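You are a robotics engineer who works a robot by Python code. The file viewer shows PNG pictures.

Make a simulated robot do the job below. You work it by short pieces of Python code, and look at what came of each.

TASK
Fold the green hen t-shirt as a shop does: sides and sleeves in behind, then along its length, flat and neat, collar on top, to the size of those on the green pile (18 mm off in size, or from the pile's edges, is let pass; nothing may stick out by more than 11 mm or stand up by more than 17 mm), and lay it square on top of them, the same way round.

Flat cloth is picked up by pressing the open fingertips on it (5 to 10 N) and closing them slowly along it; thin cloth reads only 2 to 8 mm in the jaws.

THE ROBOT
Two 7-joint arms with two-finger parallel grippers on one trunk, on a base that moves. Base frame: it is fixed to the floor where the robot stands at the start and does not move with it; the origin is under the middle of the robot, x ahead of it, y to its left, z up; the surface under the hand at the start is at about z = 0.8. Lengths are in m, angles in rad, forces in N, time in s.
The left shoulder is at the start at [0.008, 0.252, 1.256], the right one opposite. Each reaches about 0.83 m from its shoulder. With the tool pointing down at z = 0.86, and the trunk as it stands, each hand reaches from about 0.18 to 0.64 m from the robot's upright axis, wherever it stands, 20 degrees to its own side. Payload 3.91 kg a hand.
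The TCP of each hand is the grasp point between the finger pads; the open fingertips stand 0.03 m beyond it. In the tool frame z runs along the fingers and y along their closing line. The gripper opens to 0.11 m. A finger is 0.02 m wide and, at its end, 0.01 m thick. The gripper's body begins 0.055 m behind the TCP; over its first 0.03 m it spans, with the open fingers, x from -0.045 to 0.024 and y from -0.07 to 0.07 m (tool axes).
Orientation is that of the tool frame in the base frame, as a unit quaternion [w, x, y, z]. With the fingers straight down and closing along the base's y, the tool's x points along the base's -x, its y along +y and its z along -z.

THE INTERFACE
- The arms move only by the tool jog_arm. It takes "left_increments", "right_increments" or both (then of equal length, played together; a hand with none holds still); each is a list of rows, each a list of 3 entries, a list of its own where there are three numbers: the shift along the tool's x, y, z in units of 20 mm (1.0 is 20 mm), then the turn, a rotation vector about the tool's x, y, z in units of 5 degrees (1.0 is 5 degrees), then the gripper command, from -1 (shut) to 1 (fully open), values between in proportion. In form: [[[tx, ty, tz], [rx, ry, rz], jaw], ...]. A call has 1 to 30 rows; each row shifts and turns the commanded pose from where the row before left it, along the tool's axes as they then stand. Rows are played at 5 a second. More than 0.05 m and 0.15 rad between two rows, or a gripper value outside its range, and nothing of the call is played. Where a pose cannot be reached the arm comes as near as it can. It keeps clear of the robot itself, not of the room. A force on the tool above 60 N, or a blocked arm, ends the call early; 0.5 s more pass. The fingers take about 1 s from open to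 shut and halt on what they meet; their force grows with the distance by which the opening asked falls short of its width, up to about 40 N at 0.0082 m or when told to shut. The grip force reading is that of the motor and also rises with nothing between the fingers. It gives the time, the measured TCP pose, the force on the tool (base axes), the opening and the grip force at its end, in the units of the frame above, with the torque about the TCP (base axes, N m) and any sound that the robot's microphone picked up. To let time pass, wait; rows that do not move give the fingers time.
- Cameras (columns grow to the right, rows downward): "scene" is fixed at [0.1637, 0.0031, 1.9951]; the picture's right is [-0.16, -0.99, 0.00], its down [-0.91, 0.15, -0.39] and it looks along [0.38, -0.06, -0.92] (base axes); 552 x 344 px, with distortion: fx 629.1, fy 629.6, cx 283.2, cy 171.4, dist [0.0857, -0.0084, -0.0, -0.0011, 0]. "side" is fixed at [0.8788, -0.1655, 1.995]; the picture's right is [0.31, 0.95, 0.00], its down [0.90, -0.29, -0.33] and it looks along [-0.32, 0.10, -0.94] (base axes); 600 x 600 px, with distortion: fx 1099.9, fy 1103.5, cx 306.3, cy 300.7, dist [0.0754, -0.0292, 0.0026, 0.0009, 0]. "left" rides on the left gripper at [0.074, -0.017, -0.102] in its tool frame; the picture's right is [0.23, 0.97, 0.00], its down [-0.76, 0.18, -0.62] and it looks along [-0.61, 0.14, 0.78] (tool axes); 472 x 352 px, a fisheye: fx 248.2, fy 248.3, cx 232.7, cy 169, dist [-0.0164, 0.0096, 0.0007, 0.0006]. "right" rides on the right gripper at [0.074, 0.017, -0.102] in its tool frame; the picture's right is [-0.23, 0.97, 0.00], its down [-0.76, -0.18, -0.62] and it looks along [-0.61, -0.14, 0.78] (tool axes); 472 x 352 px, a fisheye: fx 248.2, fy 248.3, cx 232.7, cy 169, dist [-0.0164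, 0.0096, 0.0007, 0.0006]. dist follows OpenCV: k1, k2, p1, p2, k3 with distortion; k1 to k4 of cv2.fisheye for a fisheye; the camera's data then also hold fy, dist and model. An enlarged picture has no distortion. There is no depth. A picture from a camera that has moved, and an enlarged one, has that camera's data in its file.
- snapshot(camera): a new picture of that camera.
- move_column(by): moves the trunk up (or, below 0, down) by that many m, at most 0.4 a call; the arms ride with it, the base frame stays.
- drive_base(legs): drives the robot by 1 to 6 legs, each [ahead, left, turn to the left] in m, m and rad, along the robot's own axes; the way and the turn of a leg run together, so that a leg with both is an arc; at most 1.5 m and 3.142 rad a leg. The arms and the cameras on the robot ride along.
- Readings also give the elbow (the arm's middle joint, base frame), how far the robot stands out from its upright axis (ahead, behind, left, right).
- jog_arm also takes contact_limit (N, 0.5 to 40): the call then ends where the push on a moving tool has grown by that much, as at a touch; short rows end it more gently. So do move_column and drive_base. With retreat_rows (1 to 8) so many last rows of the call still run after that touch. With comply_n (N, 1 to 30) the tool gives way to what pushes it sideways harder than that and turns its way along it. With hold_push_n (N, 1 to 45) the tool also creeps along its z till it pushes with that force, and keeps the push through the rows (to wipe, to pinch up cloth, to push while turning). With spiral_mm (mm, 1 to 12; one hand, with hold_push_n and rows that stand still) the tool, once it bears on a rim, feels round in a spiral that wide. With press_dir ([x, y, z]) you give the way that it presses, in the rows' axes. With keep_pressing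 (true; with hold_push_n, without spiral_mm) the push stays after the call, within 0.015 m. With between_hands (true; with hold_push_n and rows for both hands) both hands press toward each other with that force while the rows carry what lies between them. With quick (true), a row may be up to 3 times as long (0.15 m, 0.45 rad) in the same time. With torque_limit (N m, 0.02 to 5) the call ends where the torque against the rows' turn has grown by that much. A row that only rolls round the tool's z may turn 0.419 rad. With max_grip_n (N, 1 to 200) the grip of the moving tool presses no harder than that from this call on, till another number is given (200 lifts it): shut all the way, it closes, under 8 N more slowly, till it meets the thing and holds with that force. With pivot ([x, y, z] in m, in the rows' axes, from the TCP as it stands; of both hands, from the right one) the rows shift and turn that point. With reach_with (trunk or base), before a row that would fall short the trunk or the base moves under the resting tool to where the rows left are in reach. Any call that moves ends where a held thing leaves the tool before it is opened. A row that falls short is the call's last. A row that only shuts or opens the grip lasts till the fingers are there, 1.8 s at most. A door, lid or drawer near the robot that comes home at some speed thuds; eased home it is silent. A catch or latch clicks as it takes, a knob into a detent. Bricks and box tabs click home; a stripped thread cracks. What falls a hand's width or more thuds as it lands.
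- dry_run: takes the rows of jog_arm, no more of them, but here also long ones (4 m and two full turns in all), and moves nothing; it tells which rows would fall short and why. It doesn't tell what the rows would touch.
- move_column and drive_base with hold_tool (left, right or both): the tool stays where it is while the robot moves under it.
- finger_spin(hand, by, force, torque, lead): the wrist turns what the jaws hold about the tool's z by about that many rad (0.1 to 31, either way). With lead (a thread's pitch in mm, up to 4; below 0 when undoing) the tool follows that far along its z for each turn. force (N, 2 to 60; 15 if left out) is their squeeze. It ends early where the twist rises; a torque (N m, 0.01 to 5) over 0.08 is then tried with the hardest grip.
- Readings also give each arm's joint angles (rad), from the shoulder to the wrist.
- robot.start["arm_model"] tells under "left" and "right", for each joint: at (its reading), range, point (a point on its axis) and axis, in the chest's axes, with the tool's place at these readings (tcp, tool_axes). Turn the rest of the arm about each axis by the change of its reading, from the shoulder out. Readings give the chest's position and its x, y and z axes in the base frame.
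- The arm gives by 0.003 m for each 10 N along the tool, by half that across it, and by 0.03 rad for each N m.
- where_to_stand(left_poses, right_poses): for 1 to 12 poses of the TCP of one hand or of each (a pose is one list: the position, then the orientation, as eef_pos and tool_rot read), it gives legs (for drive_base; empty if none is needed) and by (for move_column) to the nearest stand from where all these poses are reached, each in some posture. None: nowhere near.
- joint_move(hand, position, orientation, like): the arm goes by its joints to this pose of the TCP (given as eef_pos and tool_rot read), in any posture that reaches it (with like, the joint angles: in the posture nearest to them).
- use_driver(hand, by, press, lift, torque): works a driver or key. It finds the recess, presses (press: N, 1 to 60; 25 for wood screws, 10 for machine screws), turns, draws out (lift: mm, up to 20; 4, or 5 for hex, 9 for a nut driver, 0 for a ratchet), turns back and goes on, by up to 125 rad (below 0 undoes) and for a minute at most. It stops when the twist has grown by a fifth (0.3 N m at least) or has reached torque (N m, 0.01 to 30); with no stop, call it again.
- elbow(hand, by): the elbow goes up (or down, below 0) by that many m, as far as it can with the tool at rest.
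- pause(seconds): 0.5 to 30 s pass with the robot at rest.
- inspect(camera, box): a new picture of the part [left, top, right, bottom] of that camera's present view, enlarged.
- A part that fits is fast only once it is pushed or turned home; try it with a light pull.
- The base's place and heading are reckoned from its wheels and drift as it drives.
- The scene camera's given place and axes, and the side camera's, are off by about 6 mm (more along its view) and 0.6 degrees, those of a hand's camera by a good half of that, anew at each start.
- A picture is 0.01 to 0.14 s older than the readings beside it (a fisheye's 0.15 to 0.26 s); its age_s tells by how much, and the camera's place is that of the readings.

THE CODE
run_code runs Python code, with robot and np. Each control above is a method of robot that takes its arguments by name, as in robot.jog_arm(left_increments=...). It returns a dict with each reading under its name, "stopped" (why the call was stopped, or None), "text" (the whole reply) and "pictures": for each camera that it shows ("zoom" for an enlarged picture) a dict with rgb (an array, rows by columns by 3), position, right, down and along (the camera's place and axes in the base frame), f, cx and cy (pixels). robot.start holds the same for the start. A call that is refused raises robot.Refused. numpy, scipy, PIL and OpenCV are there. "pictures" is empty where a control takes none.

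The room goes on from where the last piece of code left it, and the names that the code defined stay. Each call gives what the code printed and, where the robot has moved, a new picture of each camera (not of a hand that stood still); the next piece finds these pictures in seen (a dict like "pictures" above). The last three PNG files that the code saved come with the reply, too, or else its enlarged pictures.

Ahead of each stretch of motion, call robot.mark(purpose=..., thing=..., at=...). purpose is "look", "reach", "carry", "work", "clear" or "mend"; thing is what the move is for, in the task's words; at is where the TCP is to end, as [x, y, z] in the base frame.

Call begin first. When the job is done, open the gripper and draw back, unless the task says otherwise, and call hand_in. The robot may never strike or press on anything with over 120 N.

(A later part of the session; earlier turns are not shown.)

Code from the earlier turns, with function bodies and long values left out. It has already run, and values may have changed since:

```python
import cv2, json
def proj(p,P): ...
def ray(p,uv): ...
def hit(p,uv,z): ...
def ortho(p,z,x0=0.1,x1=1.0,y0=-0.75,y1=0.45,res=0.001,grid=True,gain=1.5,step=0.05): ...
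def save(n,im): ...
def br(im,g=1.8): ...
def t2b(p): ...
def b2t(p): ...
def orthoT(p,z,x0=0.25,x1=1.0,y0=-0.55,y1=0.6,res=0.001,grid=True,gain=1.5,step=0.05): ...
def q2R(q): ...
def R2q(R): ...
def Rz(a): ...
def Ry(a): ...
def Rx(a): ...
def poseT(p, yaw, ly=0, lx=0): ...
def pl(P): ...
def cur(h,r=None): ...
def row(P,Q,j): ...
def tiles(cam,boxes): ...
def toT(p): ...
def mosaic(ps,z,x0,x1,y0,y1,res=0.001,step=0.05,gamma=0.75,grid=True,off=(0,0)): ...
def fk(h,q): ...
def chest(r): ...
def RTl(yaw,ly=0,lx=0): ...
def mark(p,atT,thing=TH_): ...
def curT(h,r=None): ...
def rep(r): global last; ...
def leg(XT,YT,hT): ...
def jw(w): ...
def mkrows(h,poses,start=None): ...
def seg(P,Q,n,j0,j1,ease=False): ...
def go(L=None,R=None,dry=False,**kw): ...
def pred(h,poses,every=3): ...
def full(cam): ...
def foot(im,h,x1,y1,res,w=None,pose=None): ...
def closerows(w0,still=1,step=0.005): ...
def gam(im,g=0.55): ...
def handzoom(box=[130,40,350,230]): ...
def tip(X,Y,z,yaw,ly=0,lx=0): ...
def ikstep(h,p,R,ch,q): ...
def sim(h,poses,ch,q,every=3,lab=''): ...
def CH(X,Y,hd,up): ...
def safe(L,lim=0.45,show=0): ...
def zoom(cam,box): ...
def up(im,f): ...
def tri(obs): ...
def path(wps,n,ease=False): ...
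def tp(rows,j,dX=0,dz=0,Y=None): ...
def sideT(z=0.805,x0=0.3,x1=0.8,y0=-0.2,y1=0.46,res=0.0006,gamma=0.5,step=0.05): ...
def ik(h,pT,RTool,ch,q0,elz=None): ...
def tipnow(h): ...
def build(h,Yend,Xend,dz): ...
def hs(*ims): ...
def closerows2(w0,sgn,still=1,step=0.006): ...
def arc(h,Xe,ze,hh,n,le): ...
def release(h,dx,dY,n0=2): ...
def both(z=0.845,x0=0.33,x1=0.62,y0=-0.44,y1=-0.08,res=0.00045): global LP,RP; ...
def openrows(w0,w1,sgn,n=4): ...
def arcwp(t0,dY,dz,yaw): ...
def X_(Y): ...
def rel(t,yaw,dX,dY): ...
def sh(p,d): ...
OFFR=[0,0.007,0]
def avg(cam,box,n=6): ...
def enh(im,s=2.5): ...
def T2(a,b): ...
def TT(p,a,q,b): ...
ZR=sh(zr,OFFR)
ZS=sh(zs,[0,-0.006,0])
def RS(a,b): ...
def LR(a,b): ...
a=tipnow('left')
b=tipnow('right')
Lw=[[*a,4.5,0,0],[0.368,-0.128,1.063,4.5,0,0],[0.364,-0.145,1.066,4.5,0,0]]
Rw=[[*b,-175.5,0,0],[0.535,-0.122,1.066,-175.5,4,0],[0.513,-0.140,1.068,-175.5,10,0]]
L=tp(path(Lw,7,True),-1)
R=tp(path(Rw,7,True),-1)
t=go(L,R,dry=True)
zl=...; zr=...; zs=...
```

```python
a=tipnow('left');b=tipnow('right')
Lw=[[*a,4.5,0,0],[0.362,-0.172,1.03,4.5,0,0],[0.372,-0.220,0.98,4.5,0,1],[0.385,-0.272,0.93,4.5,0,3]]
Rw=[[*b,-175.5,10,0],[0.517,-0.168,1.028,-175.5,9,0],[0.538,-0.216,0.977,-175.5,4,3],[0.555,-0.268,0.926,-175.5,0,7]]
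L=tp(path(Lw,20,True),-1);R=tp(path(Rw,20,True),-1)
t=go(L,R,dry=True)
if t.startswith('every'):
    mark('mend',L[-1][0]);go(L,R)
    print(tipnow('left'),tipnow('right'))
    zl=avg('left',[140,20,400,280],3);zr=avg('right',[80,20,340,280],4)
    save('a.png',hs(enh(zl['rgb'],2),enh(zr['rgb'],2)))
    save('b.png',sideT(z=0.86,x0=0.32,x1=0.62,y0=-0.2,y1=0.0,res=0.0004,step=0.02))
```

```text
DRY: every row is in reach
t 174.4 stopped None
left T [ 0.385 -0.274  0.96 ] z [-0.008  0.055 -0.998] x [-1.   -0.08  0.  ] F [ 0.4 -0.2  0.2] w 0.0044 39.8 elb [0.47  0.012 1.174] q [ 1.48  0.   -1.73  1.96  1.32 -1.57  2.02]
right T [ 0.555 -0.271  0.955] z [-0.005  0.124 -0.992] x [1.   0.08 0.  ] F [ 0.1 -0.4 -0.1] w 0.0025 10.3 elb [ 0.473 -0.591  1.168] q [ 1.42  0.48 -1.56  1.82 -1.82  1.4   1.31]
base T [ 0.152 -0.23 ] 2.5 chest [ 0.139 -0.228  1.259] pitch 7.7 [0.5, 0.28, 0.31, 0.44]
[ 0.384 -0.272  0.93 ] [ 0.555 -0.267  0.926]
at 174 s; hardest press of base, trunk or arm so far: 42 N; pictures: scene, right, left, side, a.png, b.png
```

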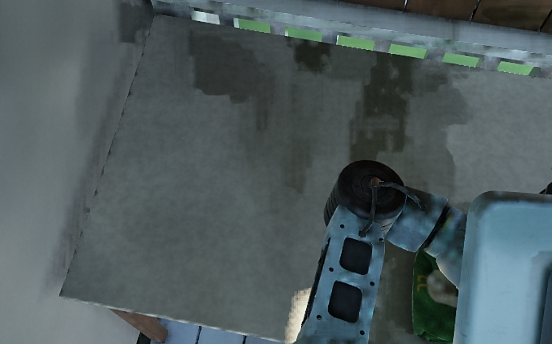

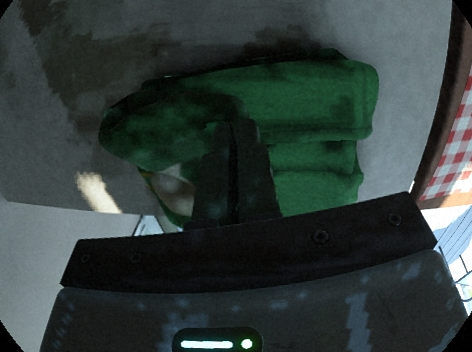

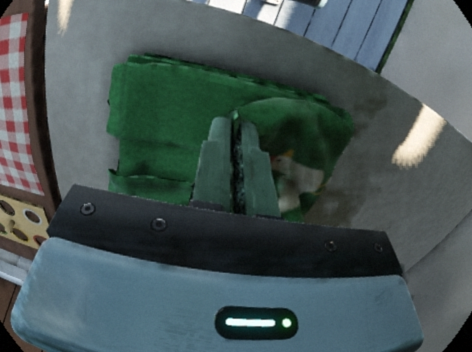

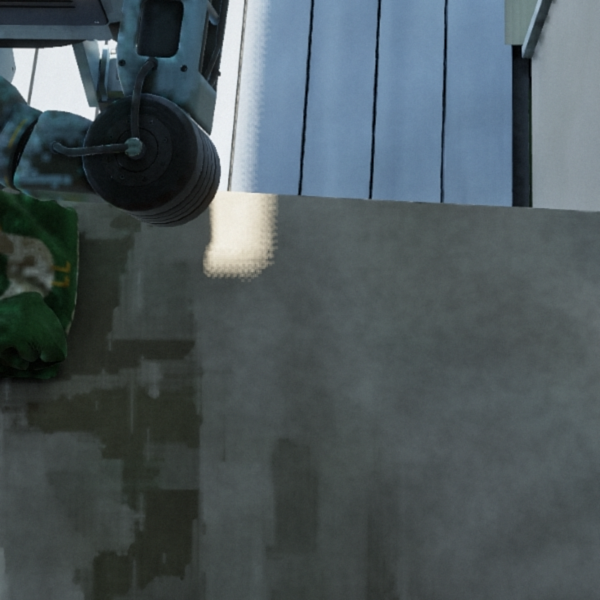

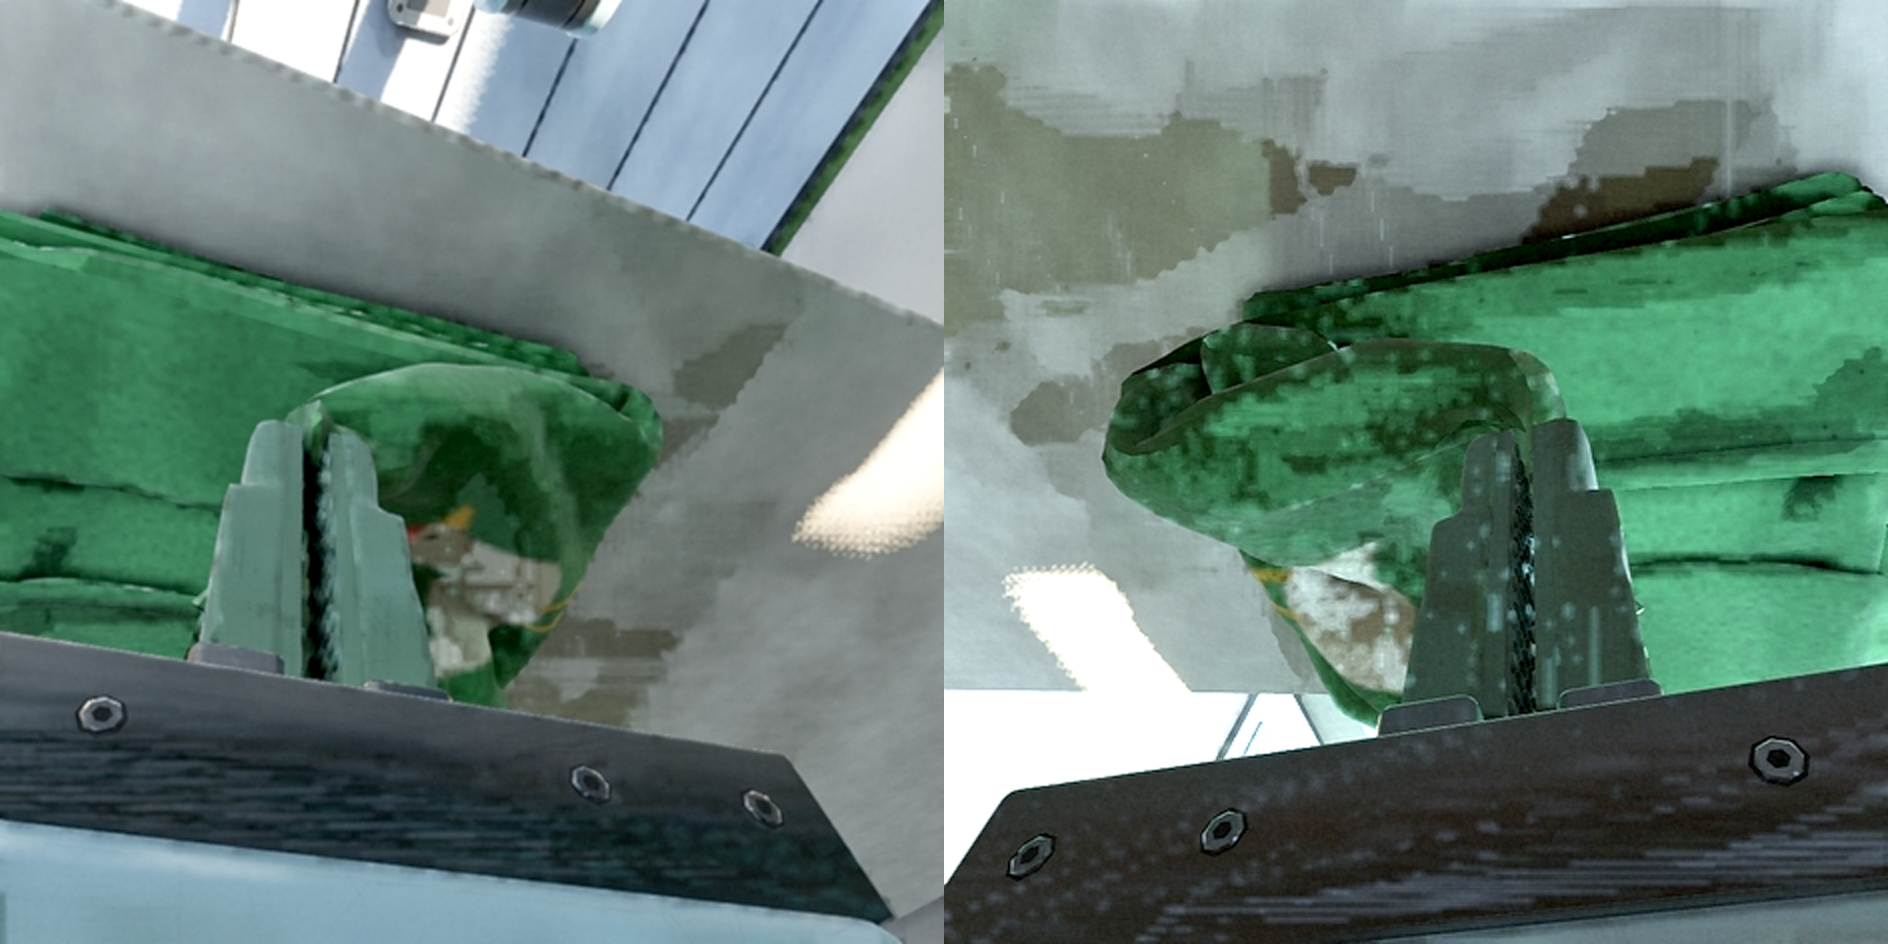

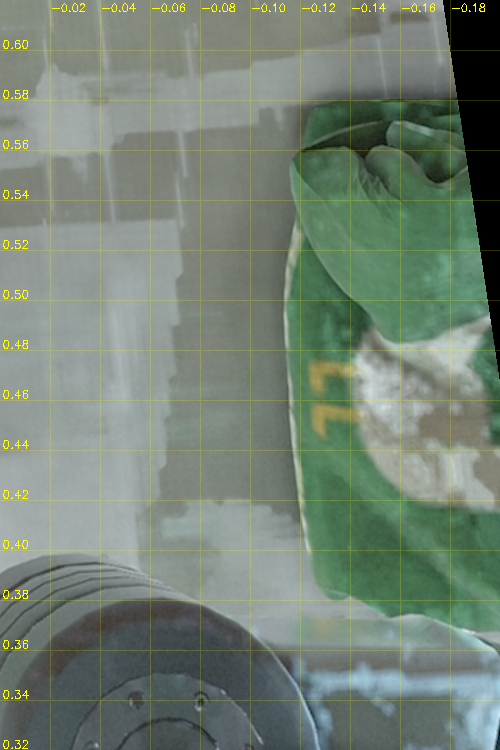

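```python
a=tipnow('left');b=tipnow('right')
Lw=[[*a,4.5,0,3],[0.388,-0.30,0.915,4.5,0,4],[0.390,-0.325,0.897,4.5,0,5]]
Rw=[[*b,-175.5,0,7],[0.561,-0.297,0.912,-175.5,0,10],[0.565,-0.322,0.894,-175.5,0,13]]
L=tp(path(Lw,10,True),-1);R=tp(path(Rw,10,True),-1)
def look(z=0.868):
    global zl,zr
    print(tipnow('left'),tipnow('right'))
    zl=avg('left',[170,20,430,280],3);zr=avg('right',[30,20,300,290],4)
    save('a.png',hs(enh(zl['rgb'],2),enh(zr['rgb'],2)))
    save('b.png',sideT(z=0.86,x0=0.32,x1=0.62,y0=-0.2,y1=0.0,res=0.0004,step=0.02))
t=go(L,R,dry=True)
if t.startswith('every'):
    mark('mend',L[-1][0]);go(L,R);look()
```

```text
DRY: every row is in reach
t 176.9 stopped None
left T [ 0.39  -0.327  0.927] z [ 0.007  0.086 -0.996] x [-1.   -0.08 -0.01] F [0.5 0.1 0.1] w 0.0044 40.6 elb [ 0.458 -0.047  1.16 ] q [ 1.43 -0.17 -1.78  1.72  1.29 -1.54  1.97]
right T [ 0.565 -0.328  0.924] z [-0.001  0.228 -0.974] x [1.   0.08 0.02] F [0.2 0.2 0.2] w 0.0025 10.1 elb [ 0.44  -0.65   1.157] q [ 1.35  0.67 -1.56  1.85 -1.83  1.23  1.15]
base T [ 0.152 -0.23 ] 2.5 chest [ 0.139 -0.228  1.259] pitch 7.8 [0.51, 0.28, 0.32, 0.5]
[ 0.39  -0.325  0.897] [ 0.565 -0.321  0.894]
at 179 s; hardest press of base, trunk or arm so far: 42 N; pictures: scene, right, left, side, a.png, b.png
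```

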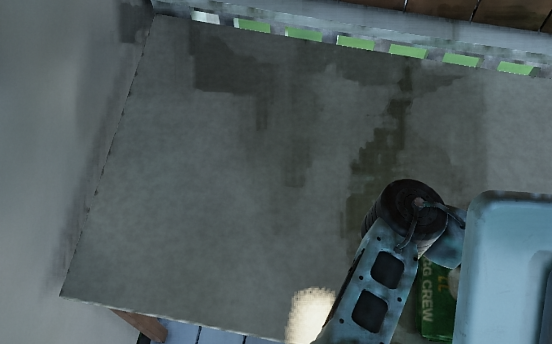

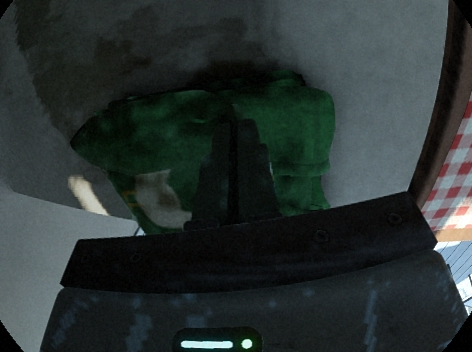

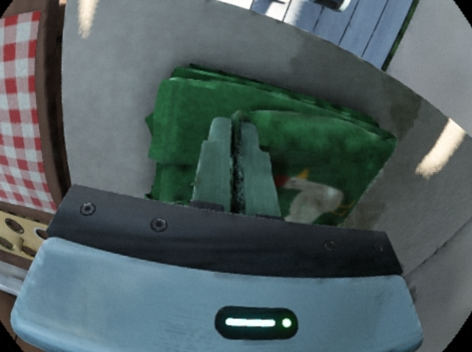

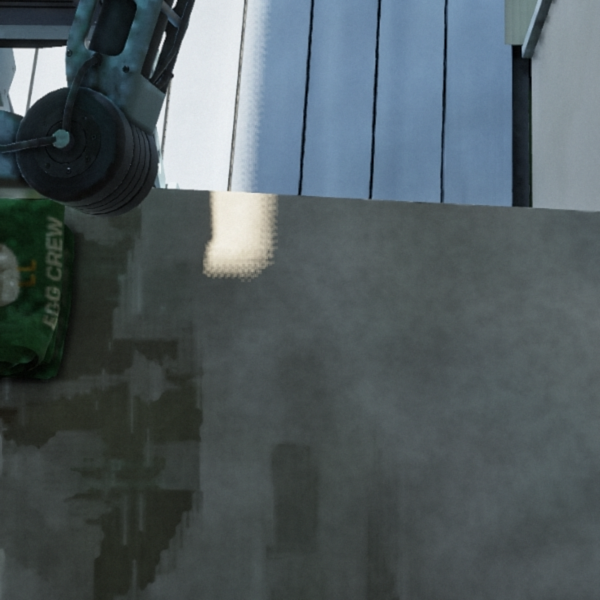

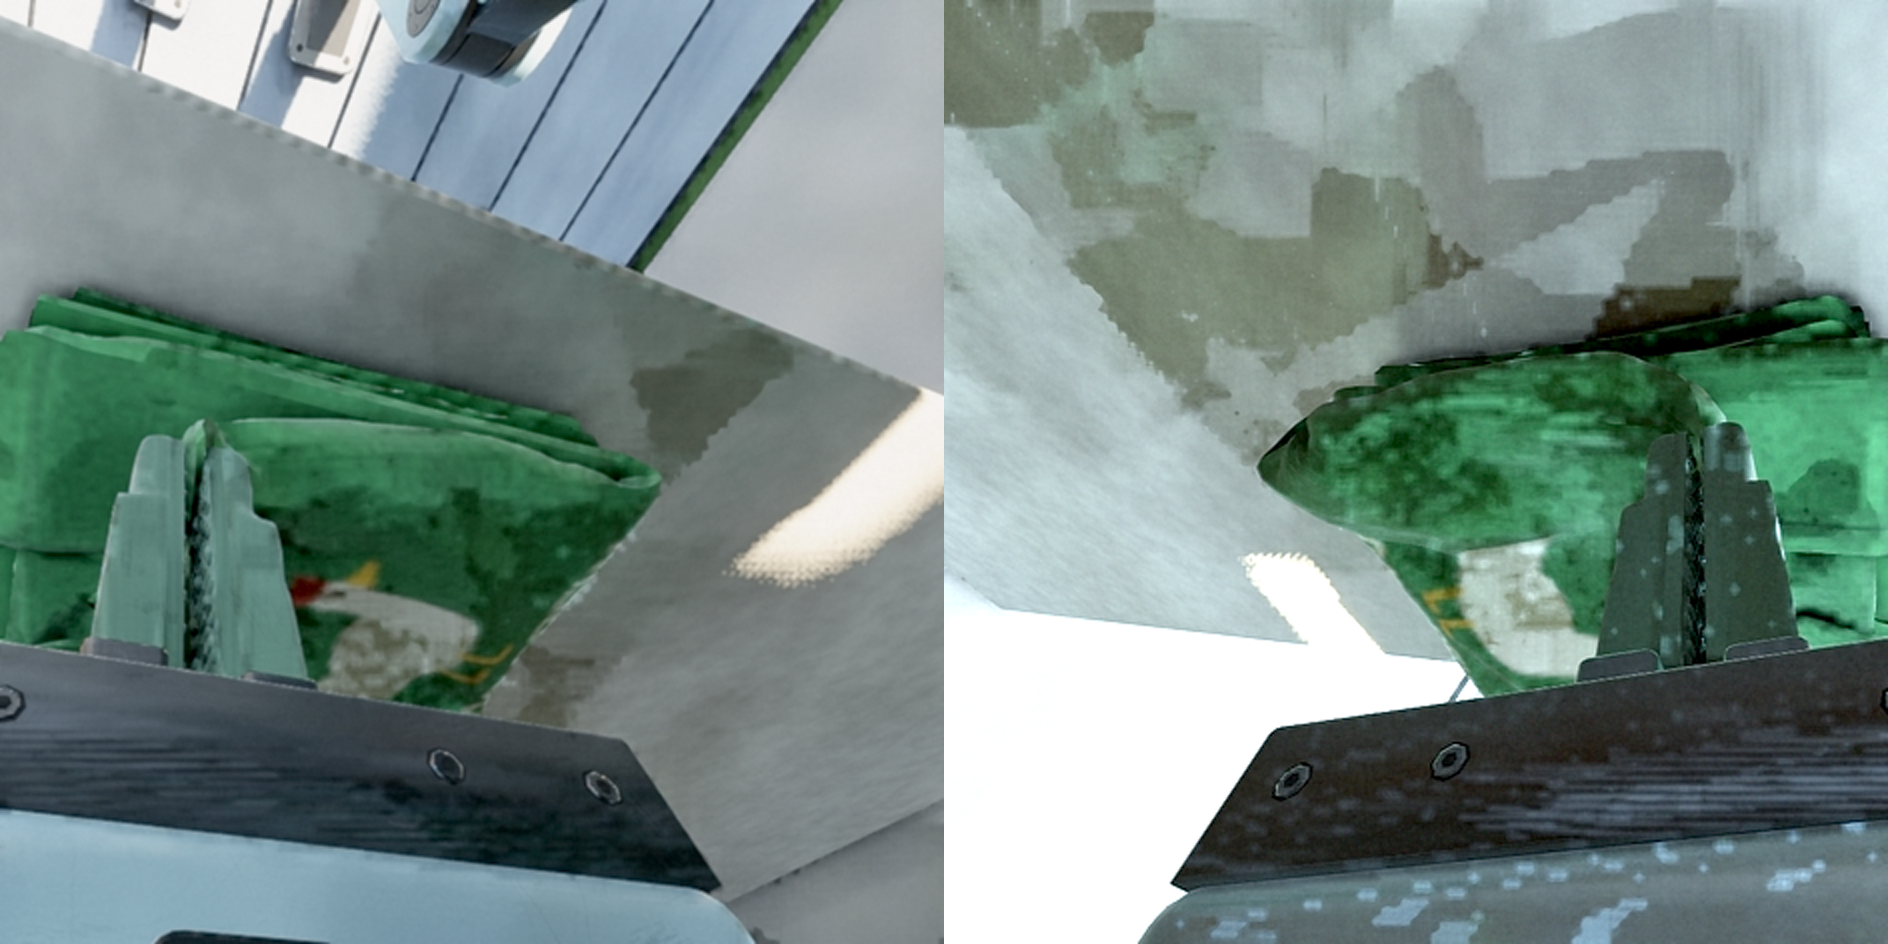

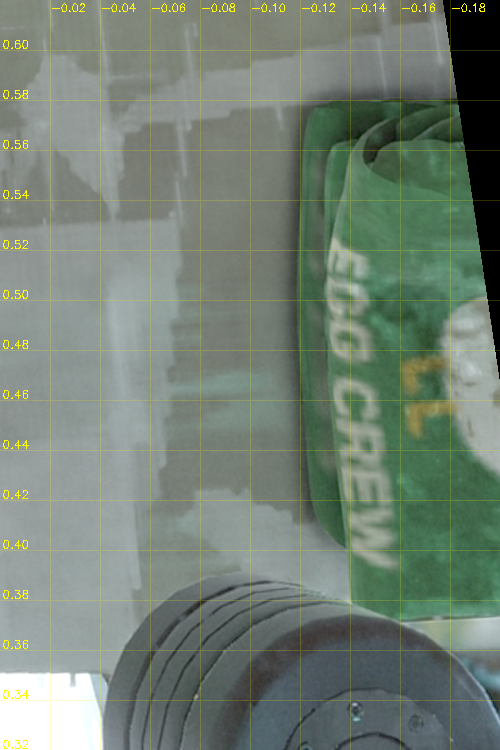

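```python
a=tipnow('left');b=tipnow('right')
Lw=[[*a,4.5,0,5],[0.391,-0.338,0.882,4.5,0,7],[0.391,-0.346,0.866,4.5,0,9]]
Rw=[[*b,-175.5,0,13],[0.566,-0.331,0.879,-175.5,0,19],[0.567,-0.338,0.863,-175.5,0,25]]
L=tp(path(Lw,8,True),-1);R=tp(path(Rw,8,True),-1)
t=go(L,R,dry=True)
if t.startswith('every'):
    mark('mend',L[-1][0]);go(L,R);look()
    save('c.png',both(z=0.87))
```

```text
DRY: every row is in reach
t 181.2 stopped None
left T [ 0.391 -0.351  0.896] z [-0.004  0.154 -0.988] x [-1.   -0.08 -0.01] F [0.5 0.2 0.7] w 0.0044 40.0 elb [ 0.443 -0.082  1.145] q [ 1.37 -0.28 -1.83  1.53  1.29 -1.55  1.91]
right T [ 0.567 -0.351  0.89 ] z [ 0.002  0.417 -0.909] x [1.   0.07 0.03] F [0.3 0.4 0.1] w 0.0025 10.6 elb [ 0.406 -0.684  1.136] q [ 1.22  0.79 -1.52  1.81 -1.76  0.99  0.93]
base T [ 0.152 -0.23 ] 2.5 chest [ 0.139 -0.228  1.259] pitch 7.8 [0.51, 0.28, 0.32, 0.54]
[ 0.391 -0.346  0.866] [ 0.567 -0.339  0.862]
at 182 s; hardest press of base, trunk or arm so far: 42 N; pictures: scene, right, left, side, a.png, b.png, c.png
```

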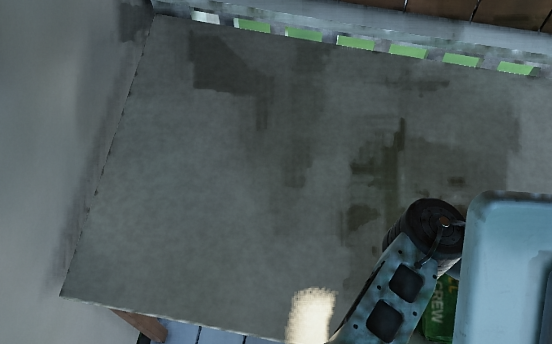

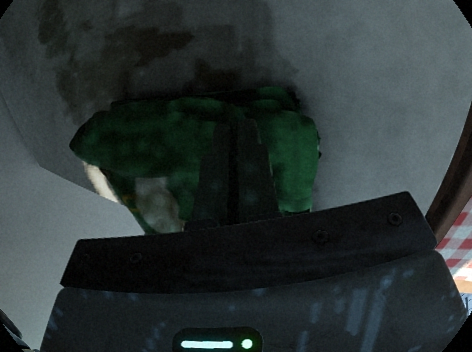

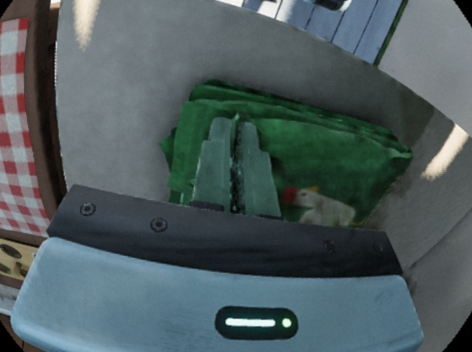

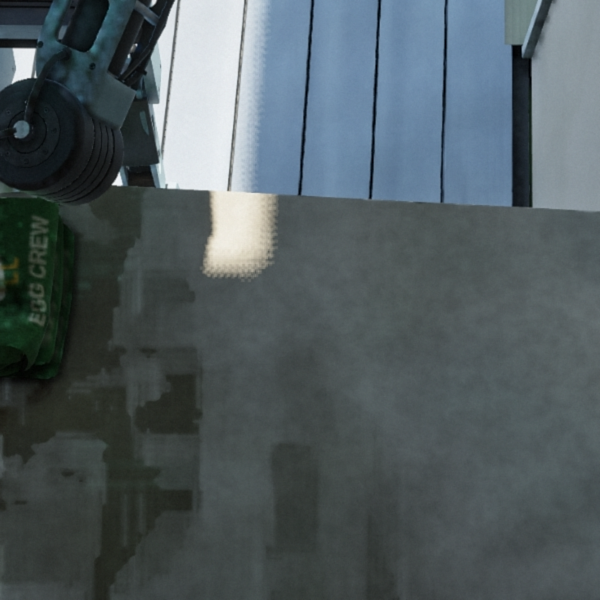

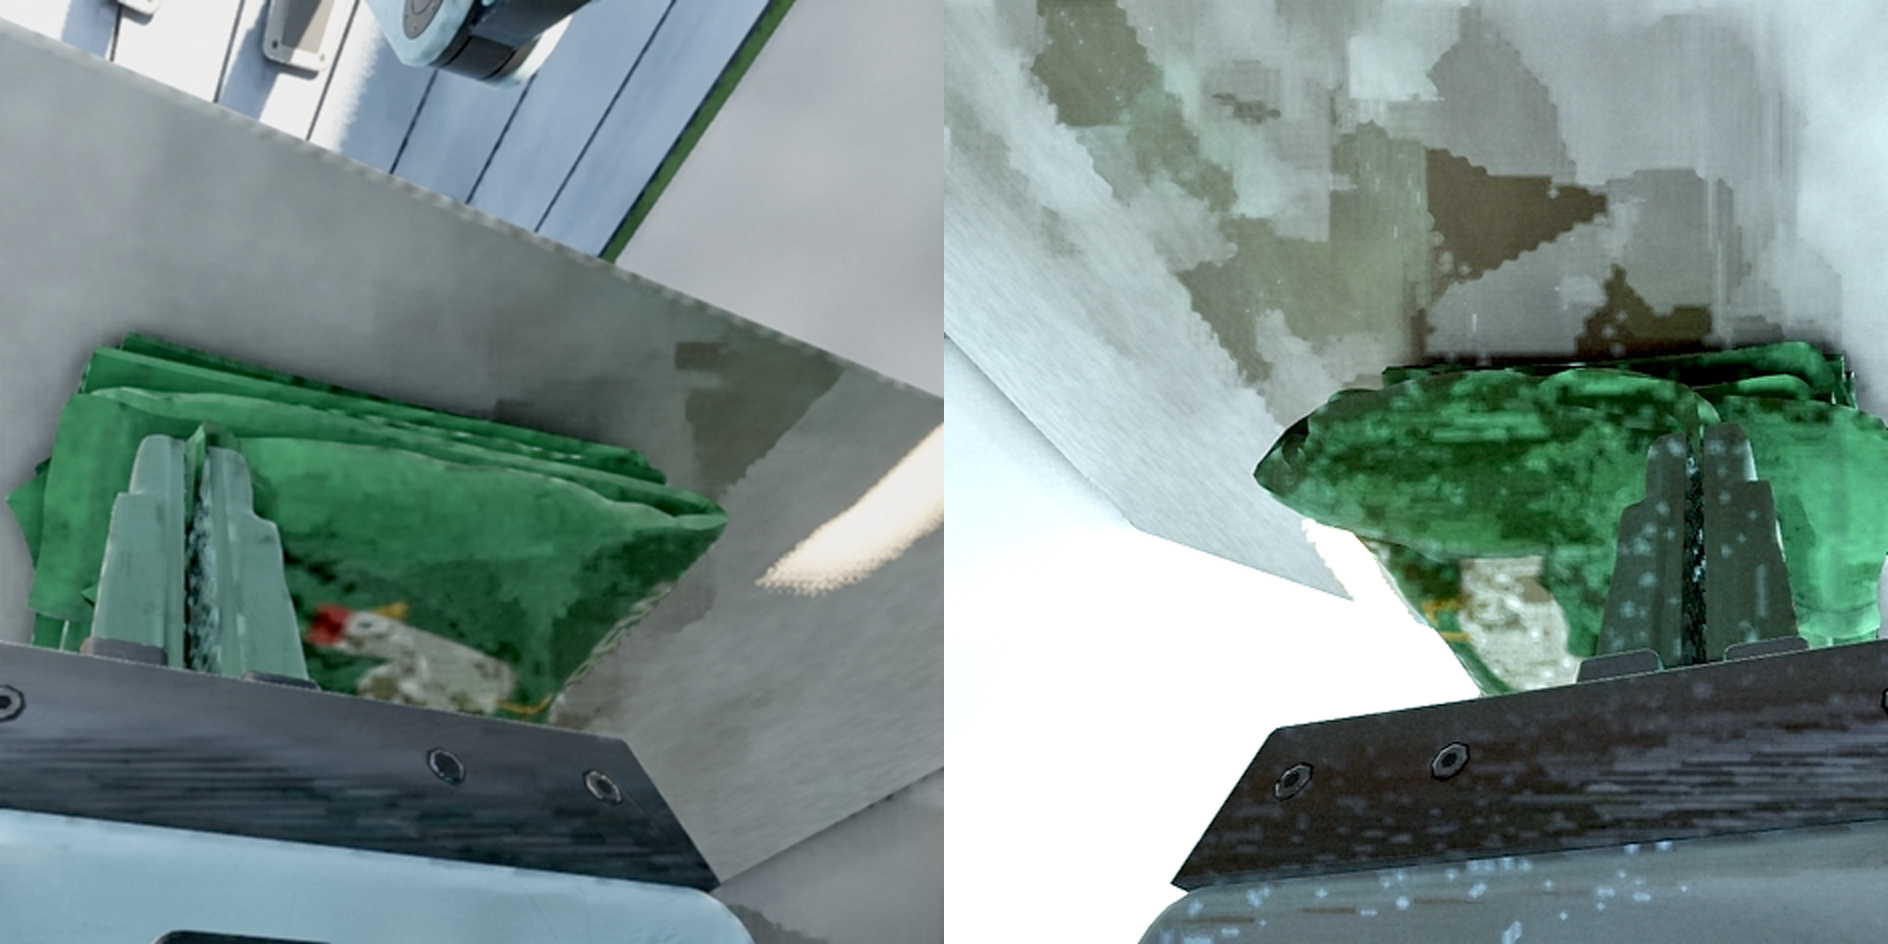

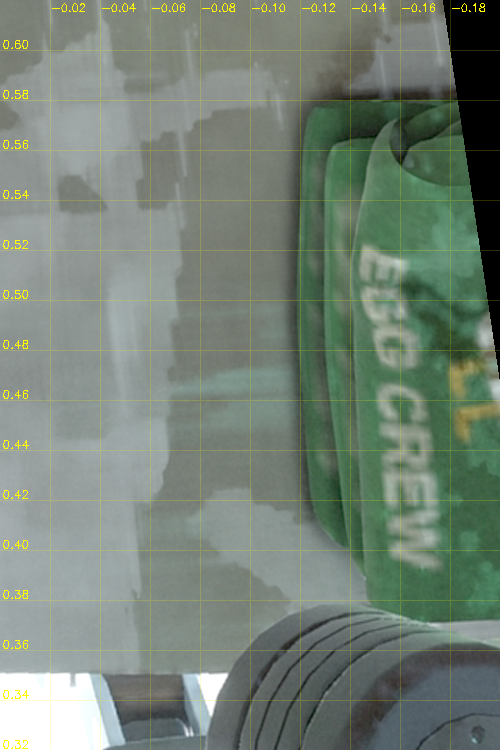

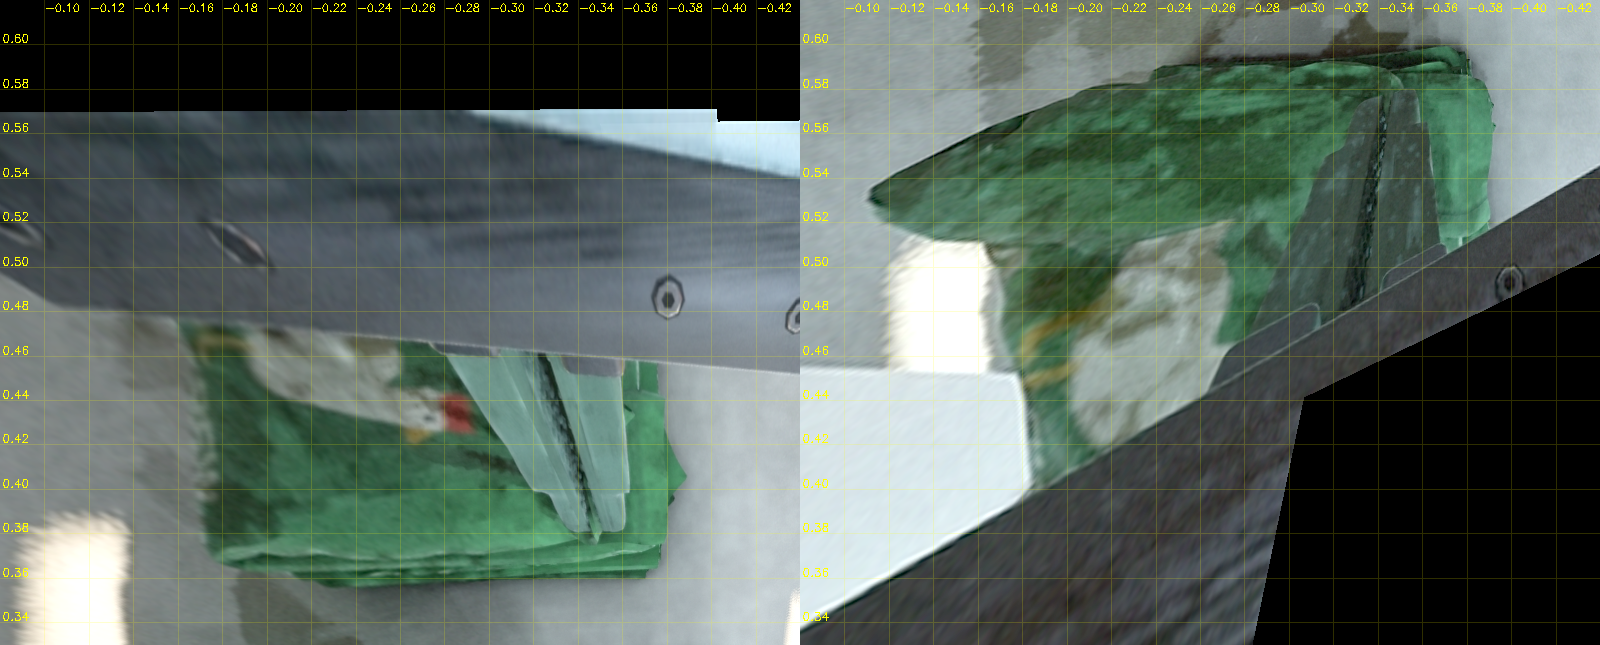

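```python
zs=avg('side',[0,290,100,390],6);zr=avg('right',[60,70,180,190],8)
save('a.png',enh(zs['rgb'],1.8));save('b.png',enh(zr['rgb'],2.3))
sc=avg('scene',[400,250,490,343],4);save('c.png',cv2.resize(gam(sc['rgb']),None,fx=1.5,fy=1.5))
```

```text
at 182 s; hardest press of base, trunk or arm so far: 42 N; pictures: a.png, b.png, c.png
```

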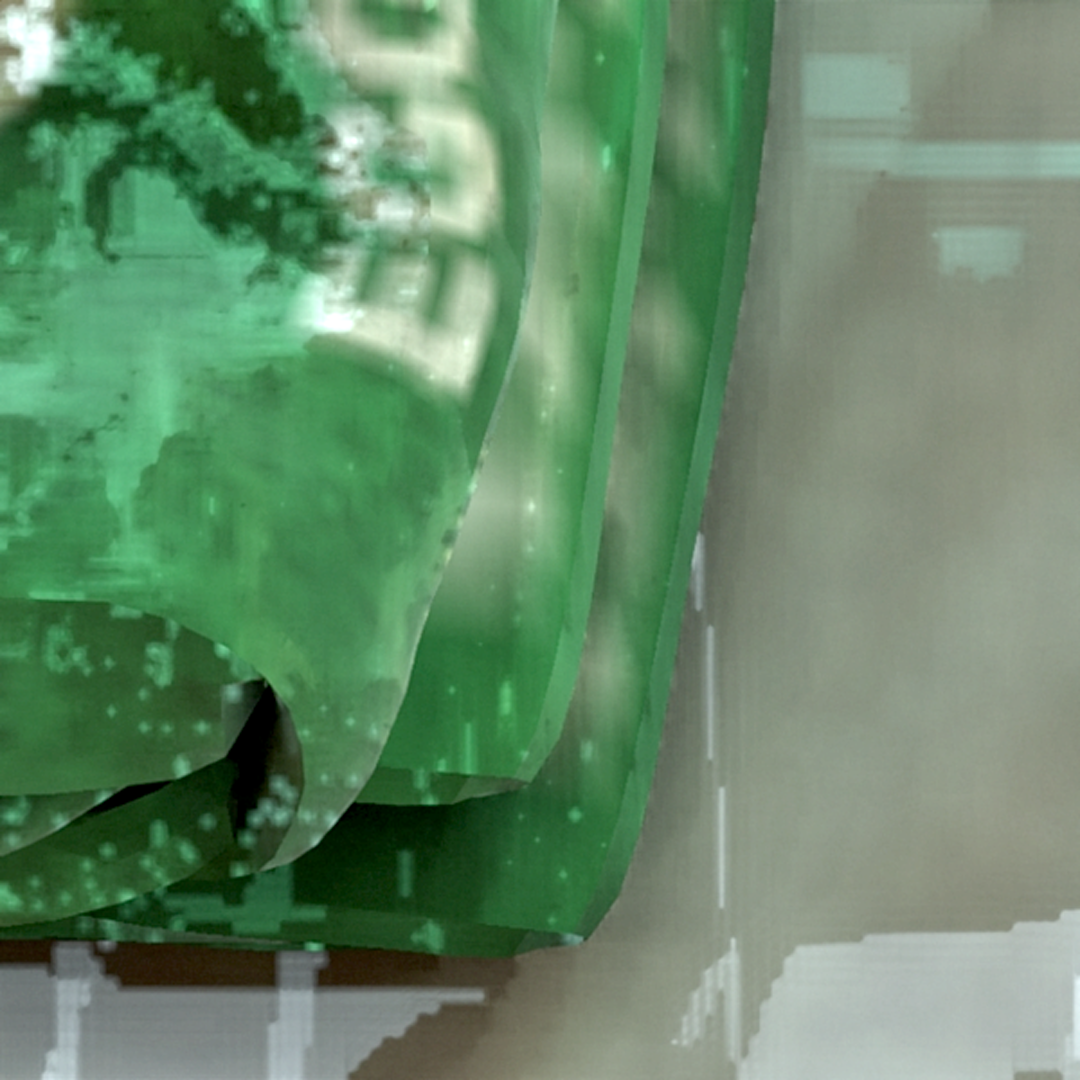

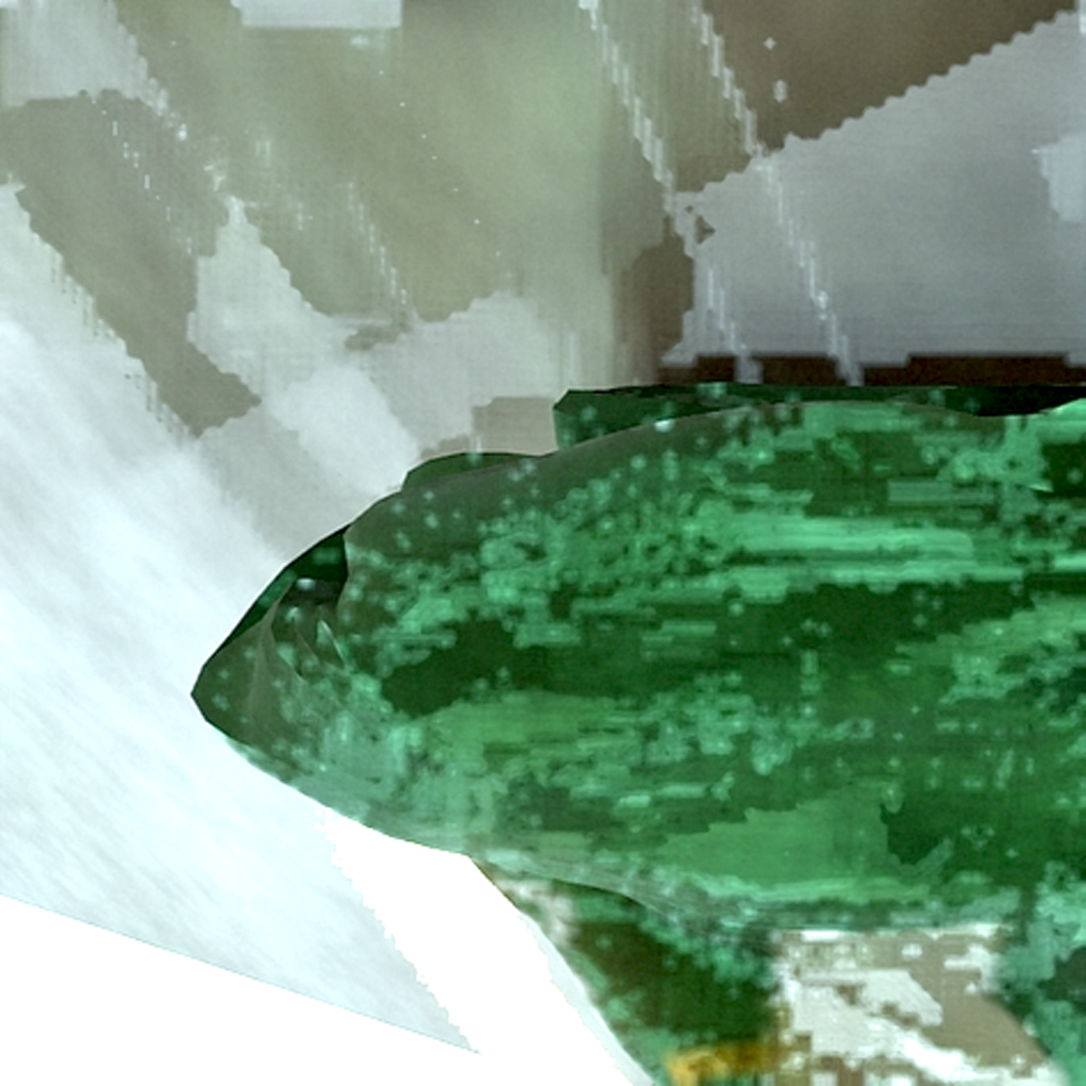

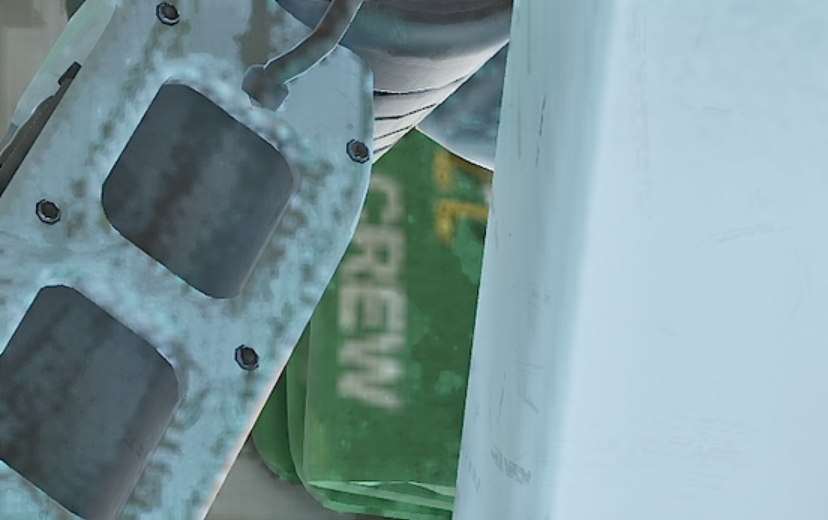

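```python
a=tipnow('left');b=tipnow('right')
ws=[0.014,0.019,0.024,0.024]
L=[(*tip(a[0],a[1]-(w-0.004)/2,a[2],4.5,0,9-4*(w-0.004)/0.02),jw(w)) for w in ws]
R=[(*tip(b[0],b[1]-(w-0.003)/2*0.9,b[2]-0.001,-175.5,0,25),jw(w)) for w in ws]
W7=jw(0.024)
L+=tp(path([[a[0],a[1]-0.01,a[2],4.5,0,5],[a[0],a[1]-0.012,0.895,4.5,0,4],[0.392,-0.335,0.94,4.5,0,1],[0.39,-0.29,0.965,4.5,0,0]],10,True),W7)
R+=tp(path([[b[0],b[1]-0.0095,b[2]-0.001,-175.5,0,25],[b[0],b[1]-0.018,0.892,-175.5,0,21],[0.562,-0.325,0.94,-175.5,0,10],[0.553,-0.25,0.955,-175.5,0,0]],10,True),W7)
t=go(L,R,dry=True)
if t.startswith('every'):
    mark('clear',L[-1][0]);go(L,R)
    print(tipnow('left'),tipnow('right'))
    zl=avg('left',[120,20,380,280],3);zr=avg('right',[100,20,360,280],4)
    save('a.png',hs(enh(zl['rgb'],2),enh(zr['rgb'],2)))
    save('b.png',sideT(z=0.86,x0=0.32,x1=0.62,y0=-0.2,y1=0.0,res=0.0004,step=0.02))
    save('c.png',both(z=0.865))
```

```text
DRY: every row is in reach
t 185.0 stopped None
left T [ 0.389 -0.29   0.995] z [-0.002  0.002 -1.   ] x [-1.   -0.08  0.  ] F [ 0.6 -0.3  0.1] w 0.0244 0.1 elb [0.473 0.006 1.19 ] q [ 1.52 -0.01 -1.65  1.97  1.36 -1.57  2.02]
right T [ 0.552 -0.25   0.986] z [ 0.001  0.006 -1.   ] x [1.   0.08 0.  ] F [ 0.4  0.1 -0.2] w 0.0235 0.1 elb [ 0.491 -0.553  1.192] q [ 1.51  0.36 -1.57  1.78 -1.77  1.53  1.39]
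base T [ 0.152 -0.23 ] 2.5 chest [ 0.139 -0.228  1.259] pitch 7.8 [0.5, 0.28, 0.31, 0.4]
[ 0.389 -0.29   0.965] [ 0.552 -0.25   0.956]
at 185 s; hardest press of base, trunk or arm so far: 42 N; pictures: scene, right, left, side, a.png, b.png, c.png
```

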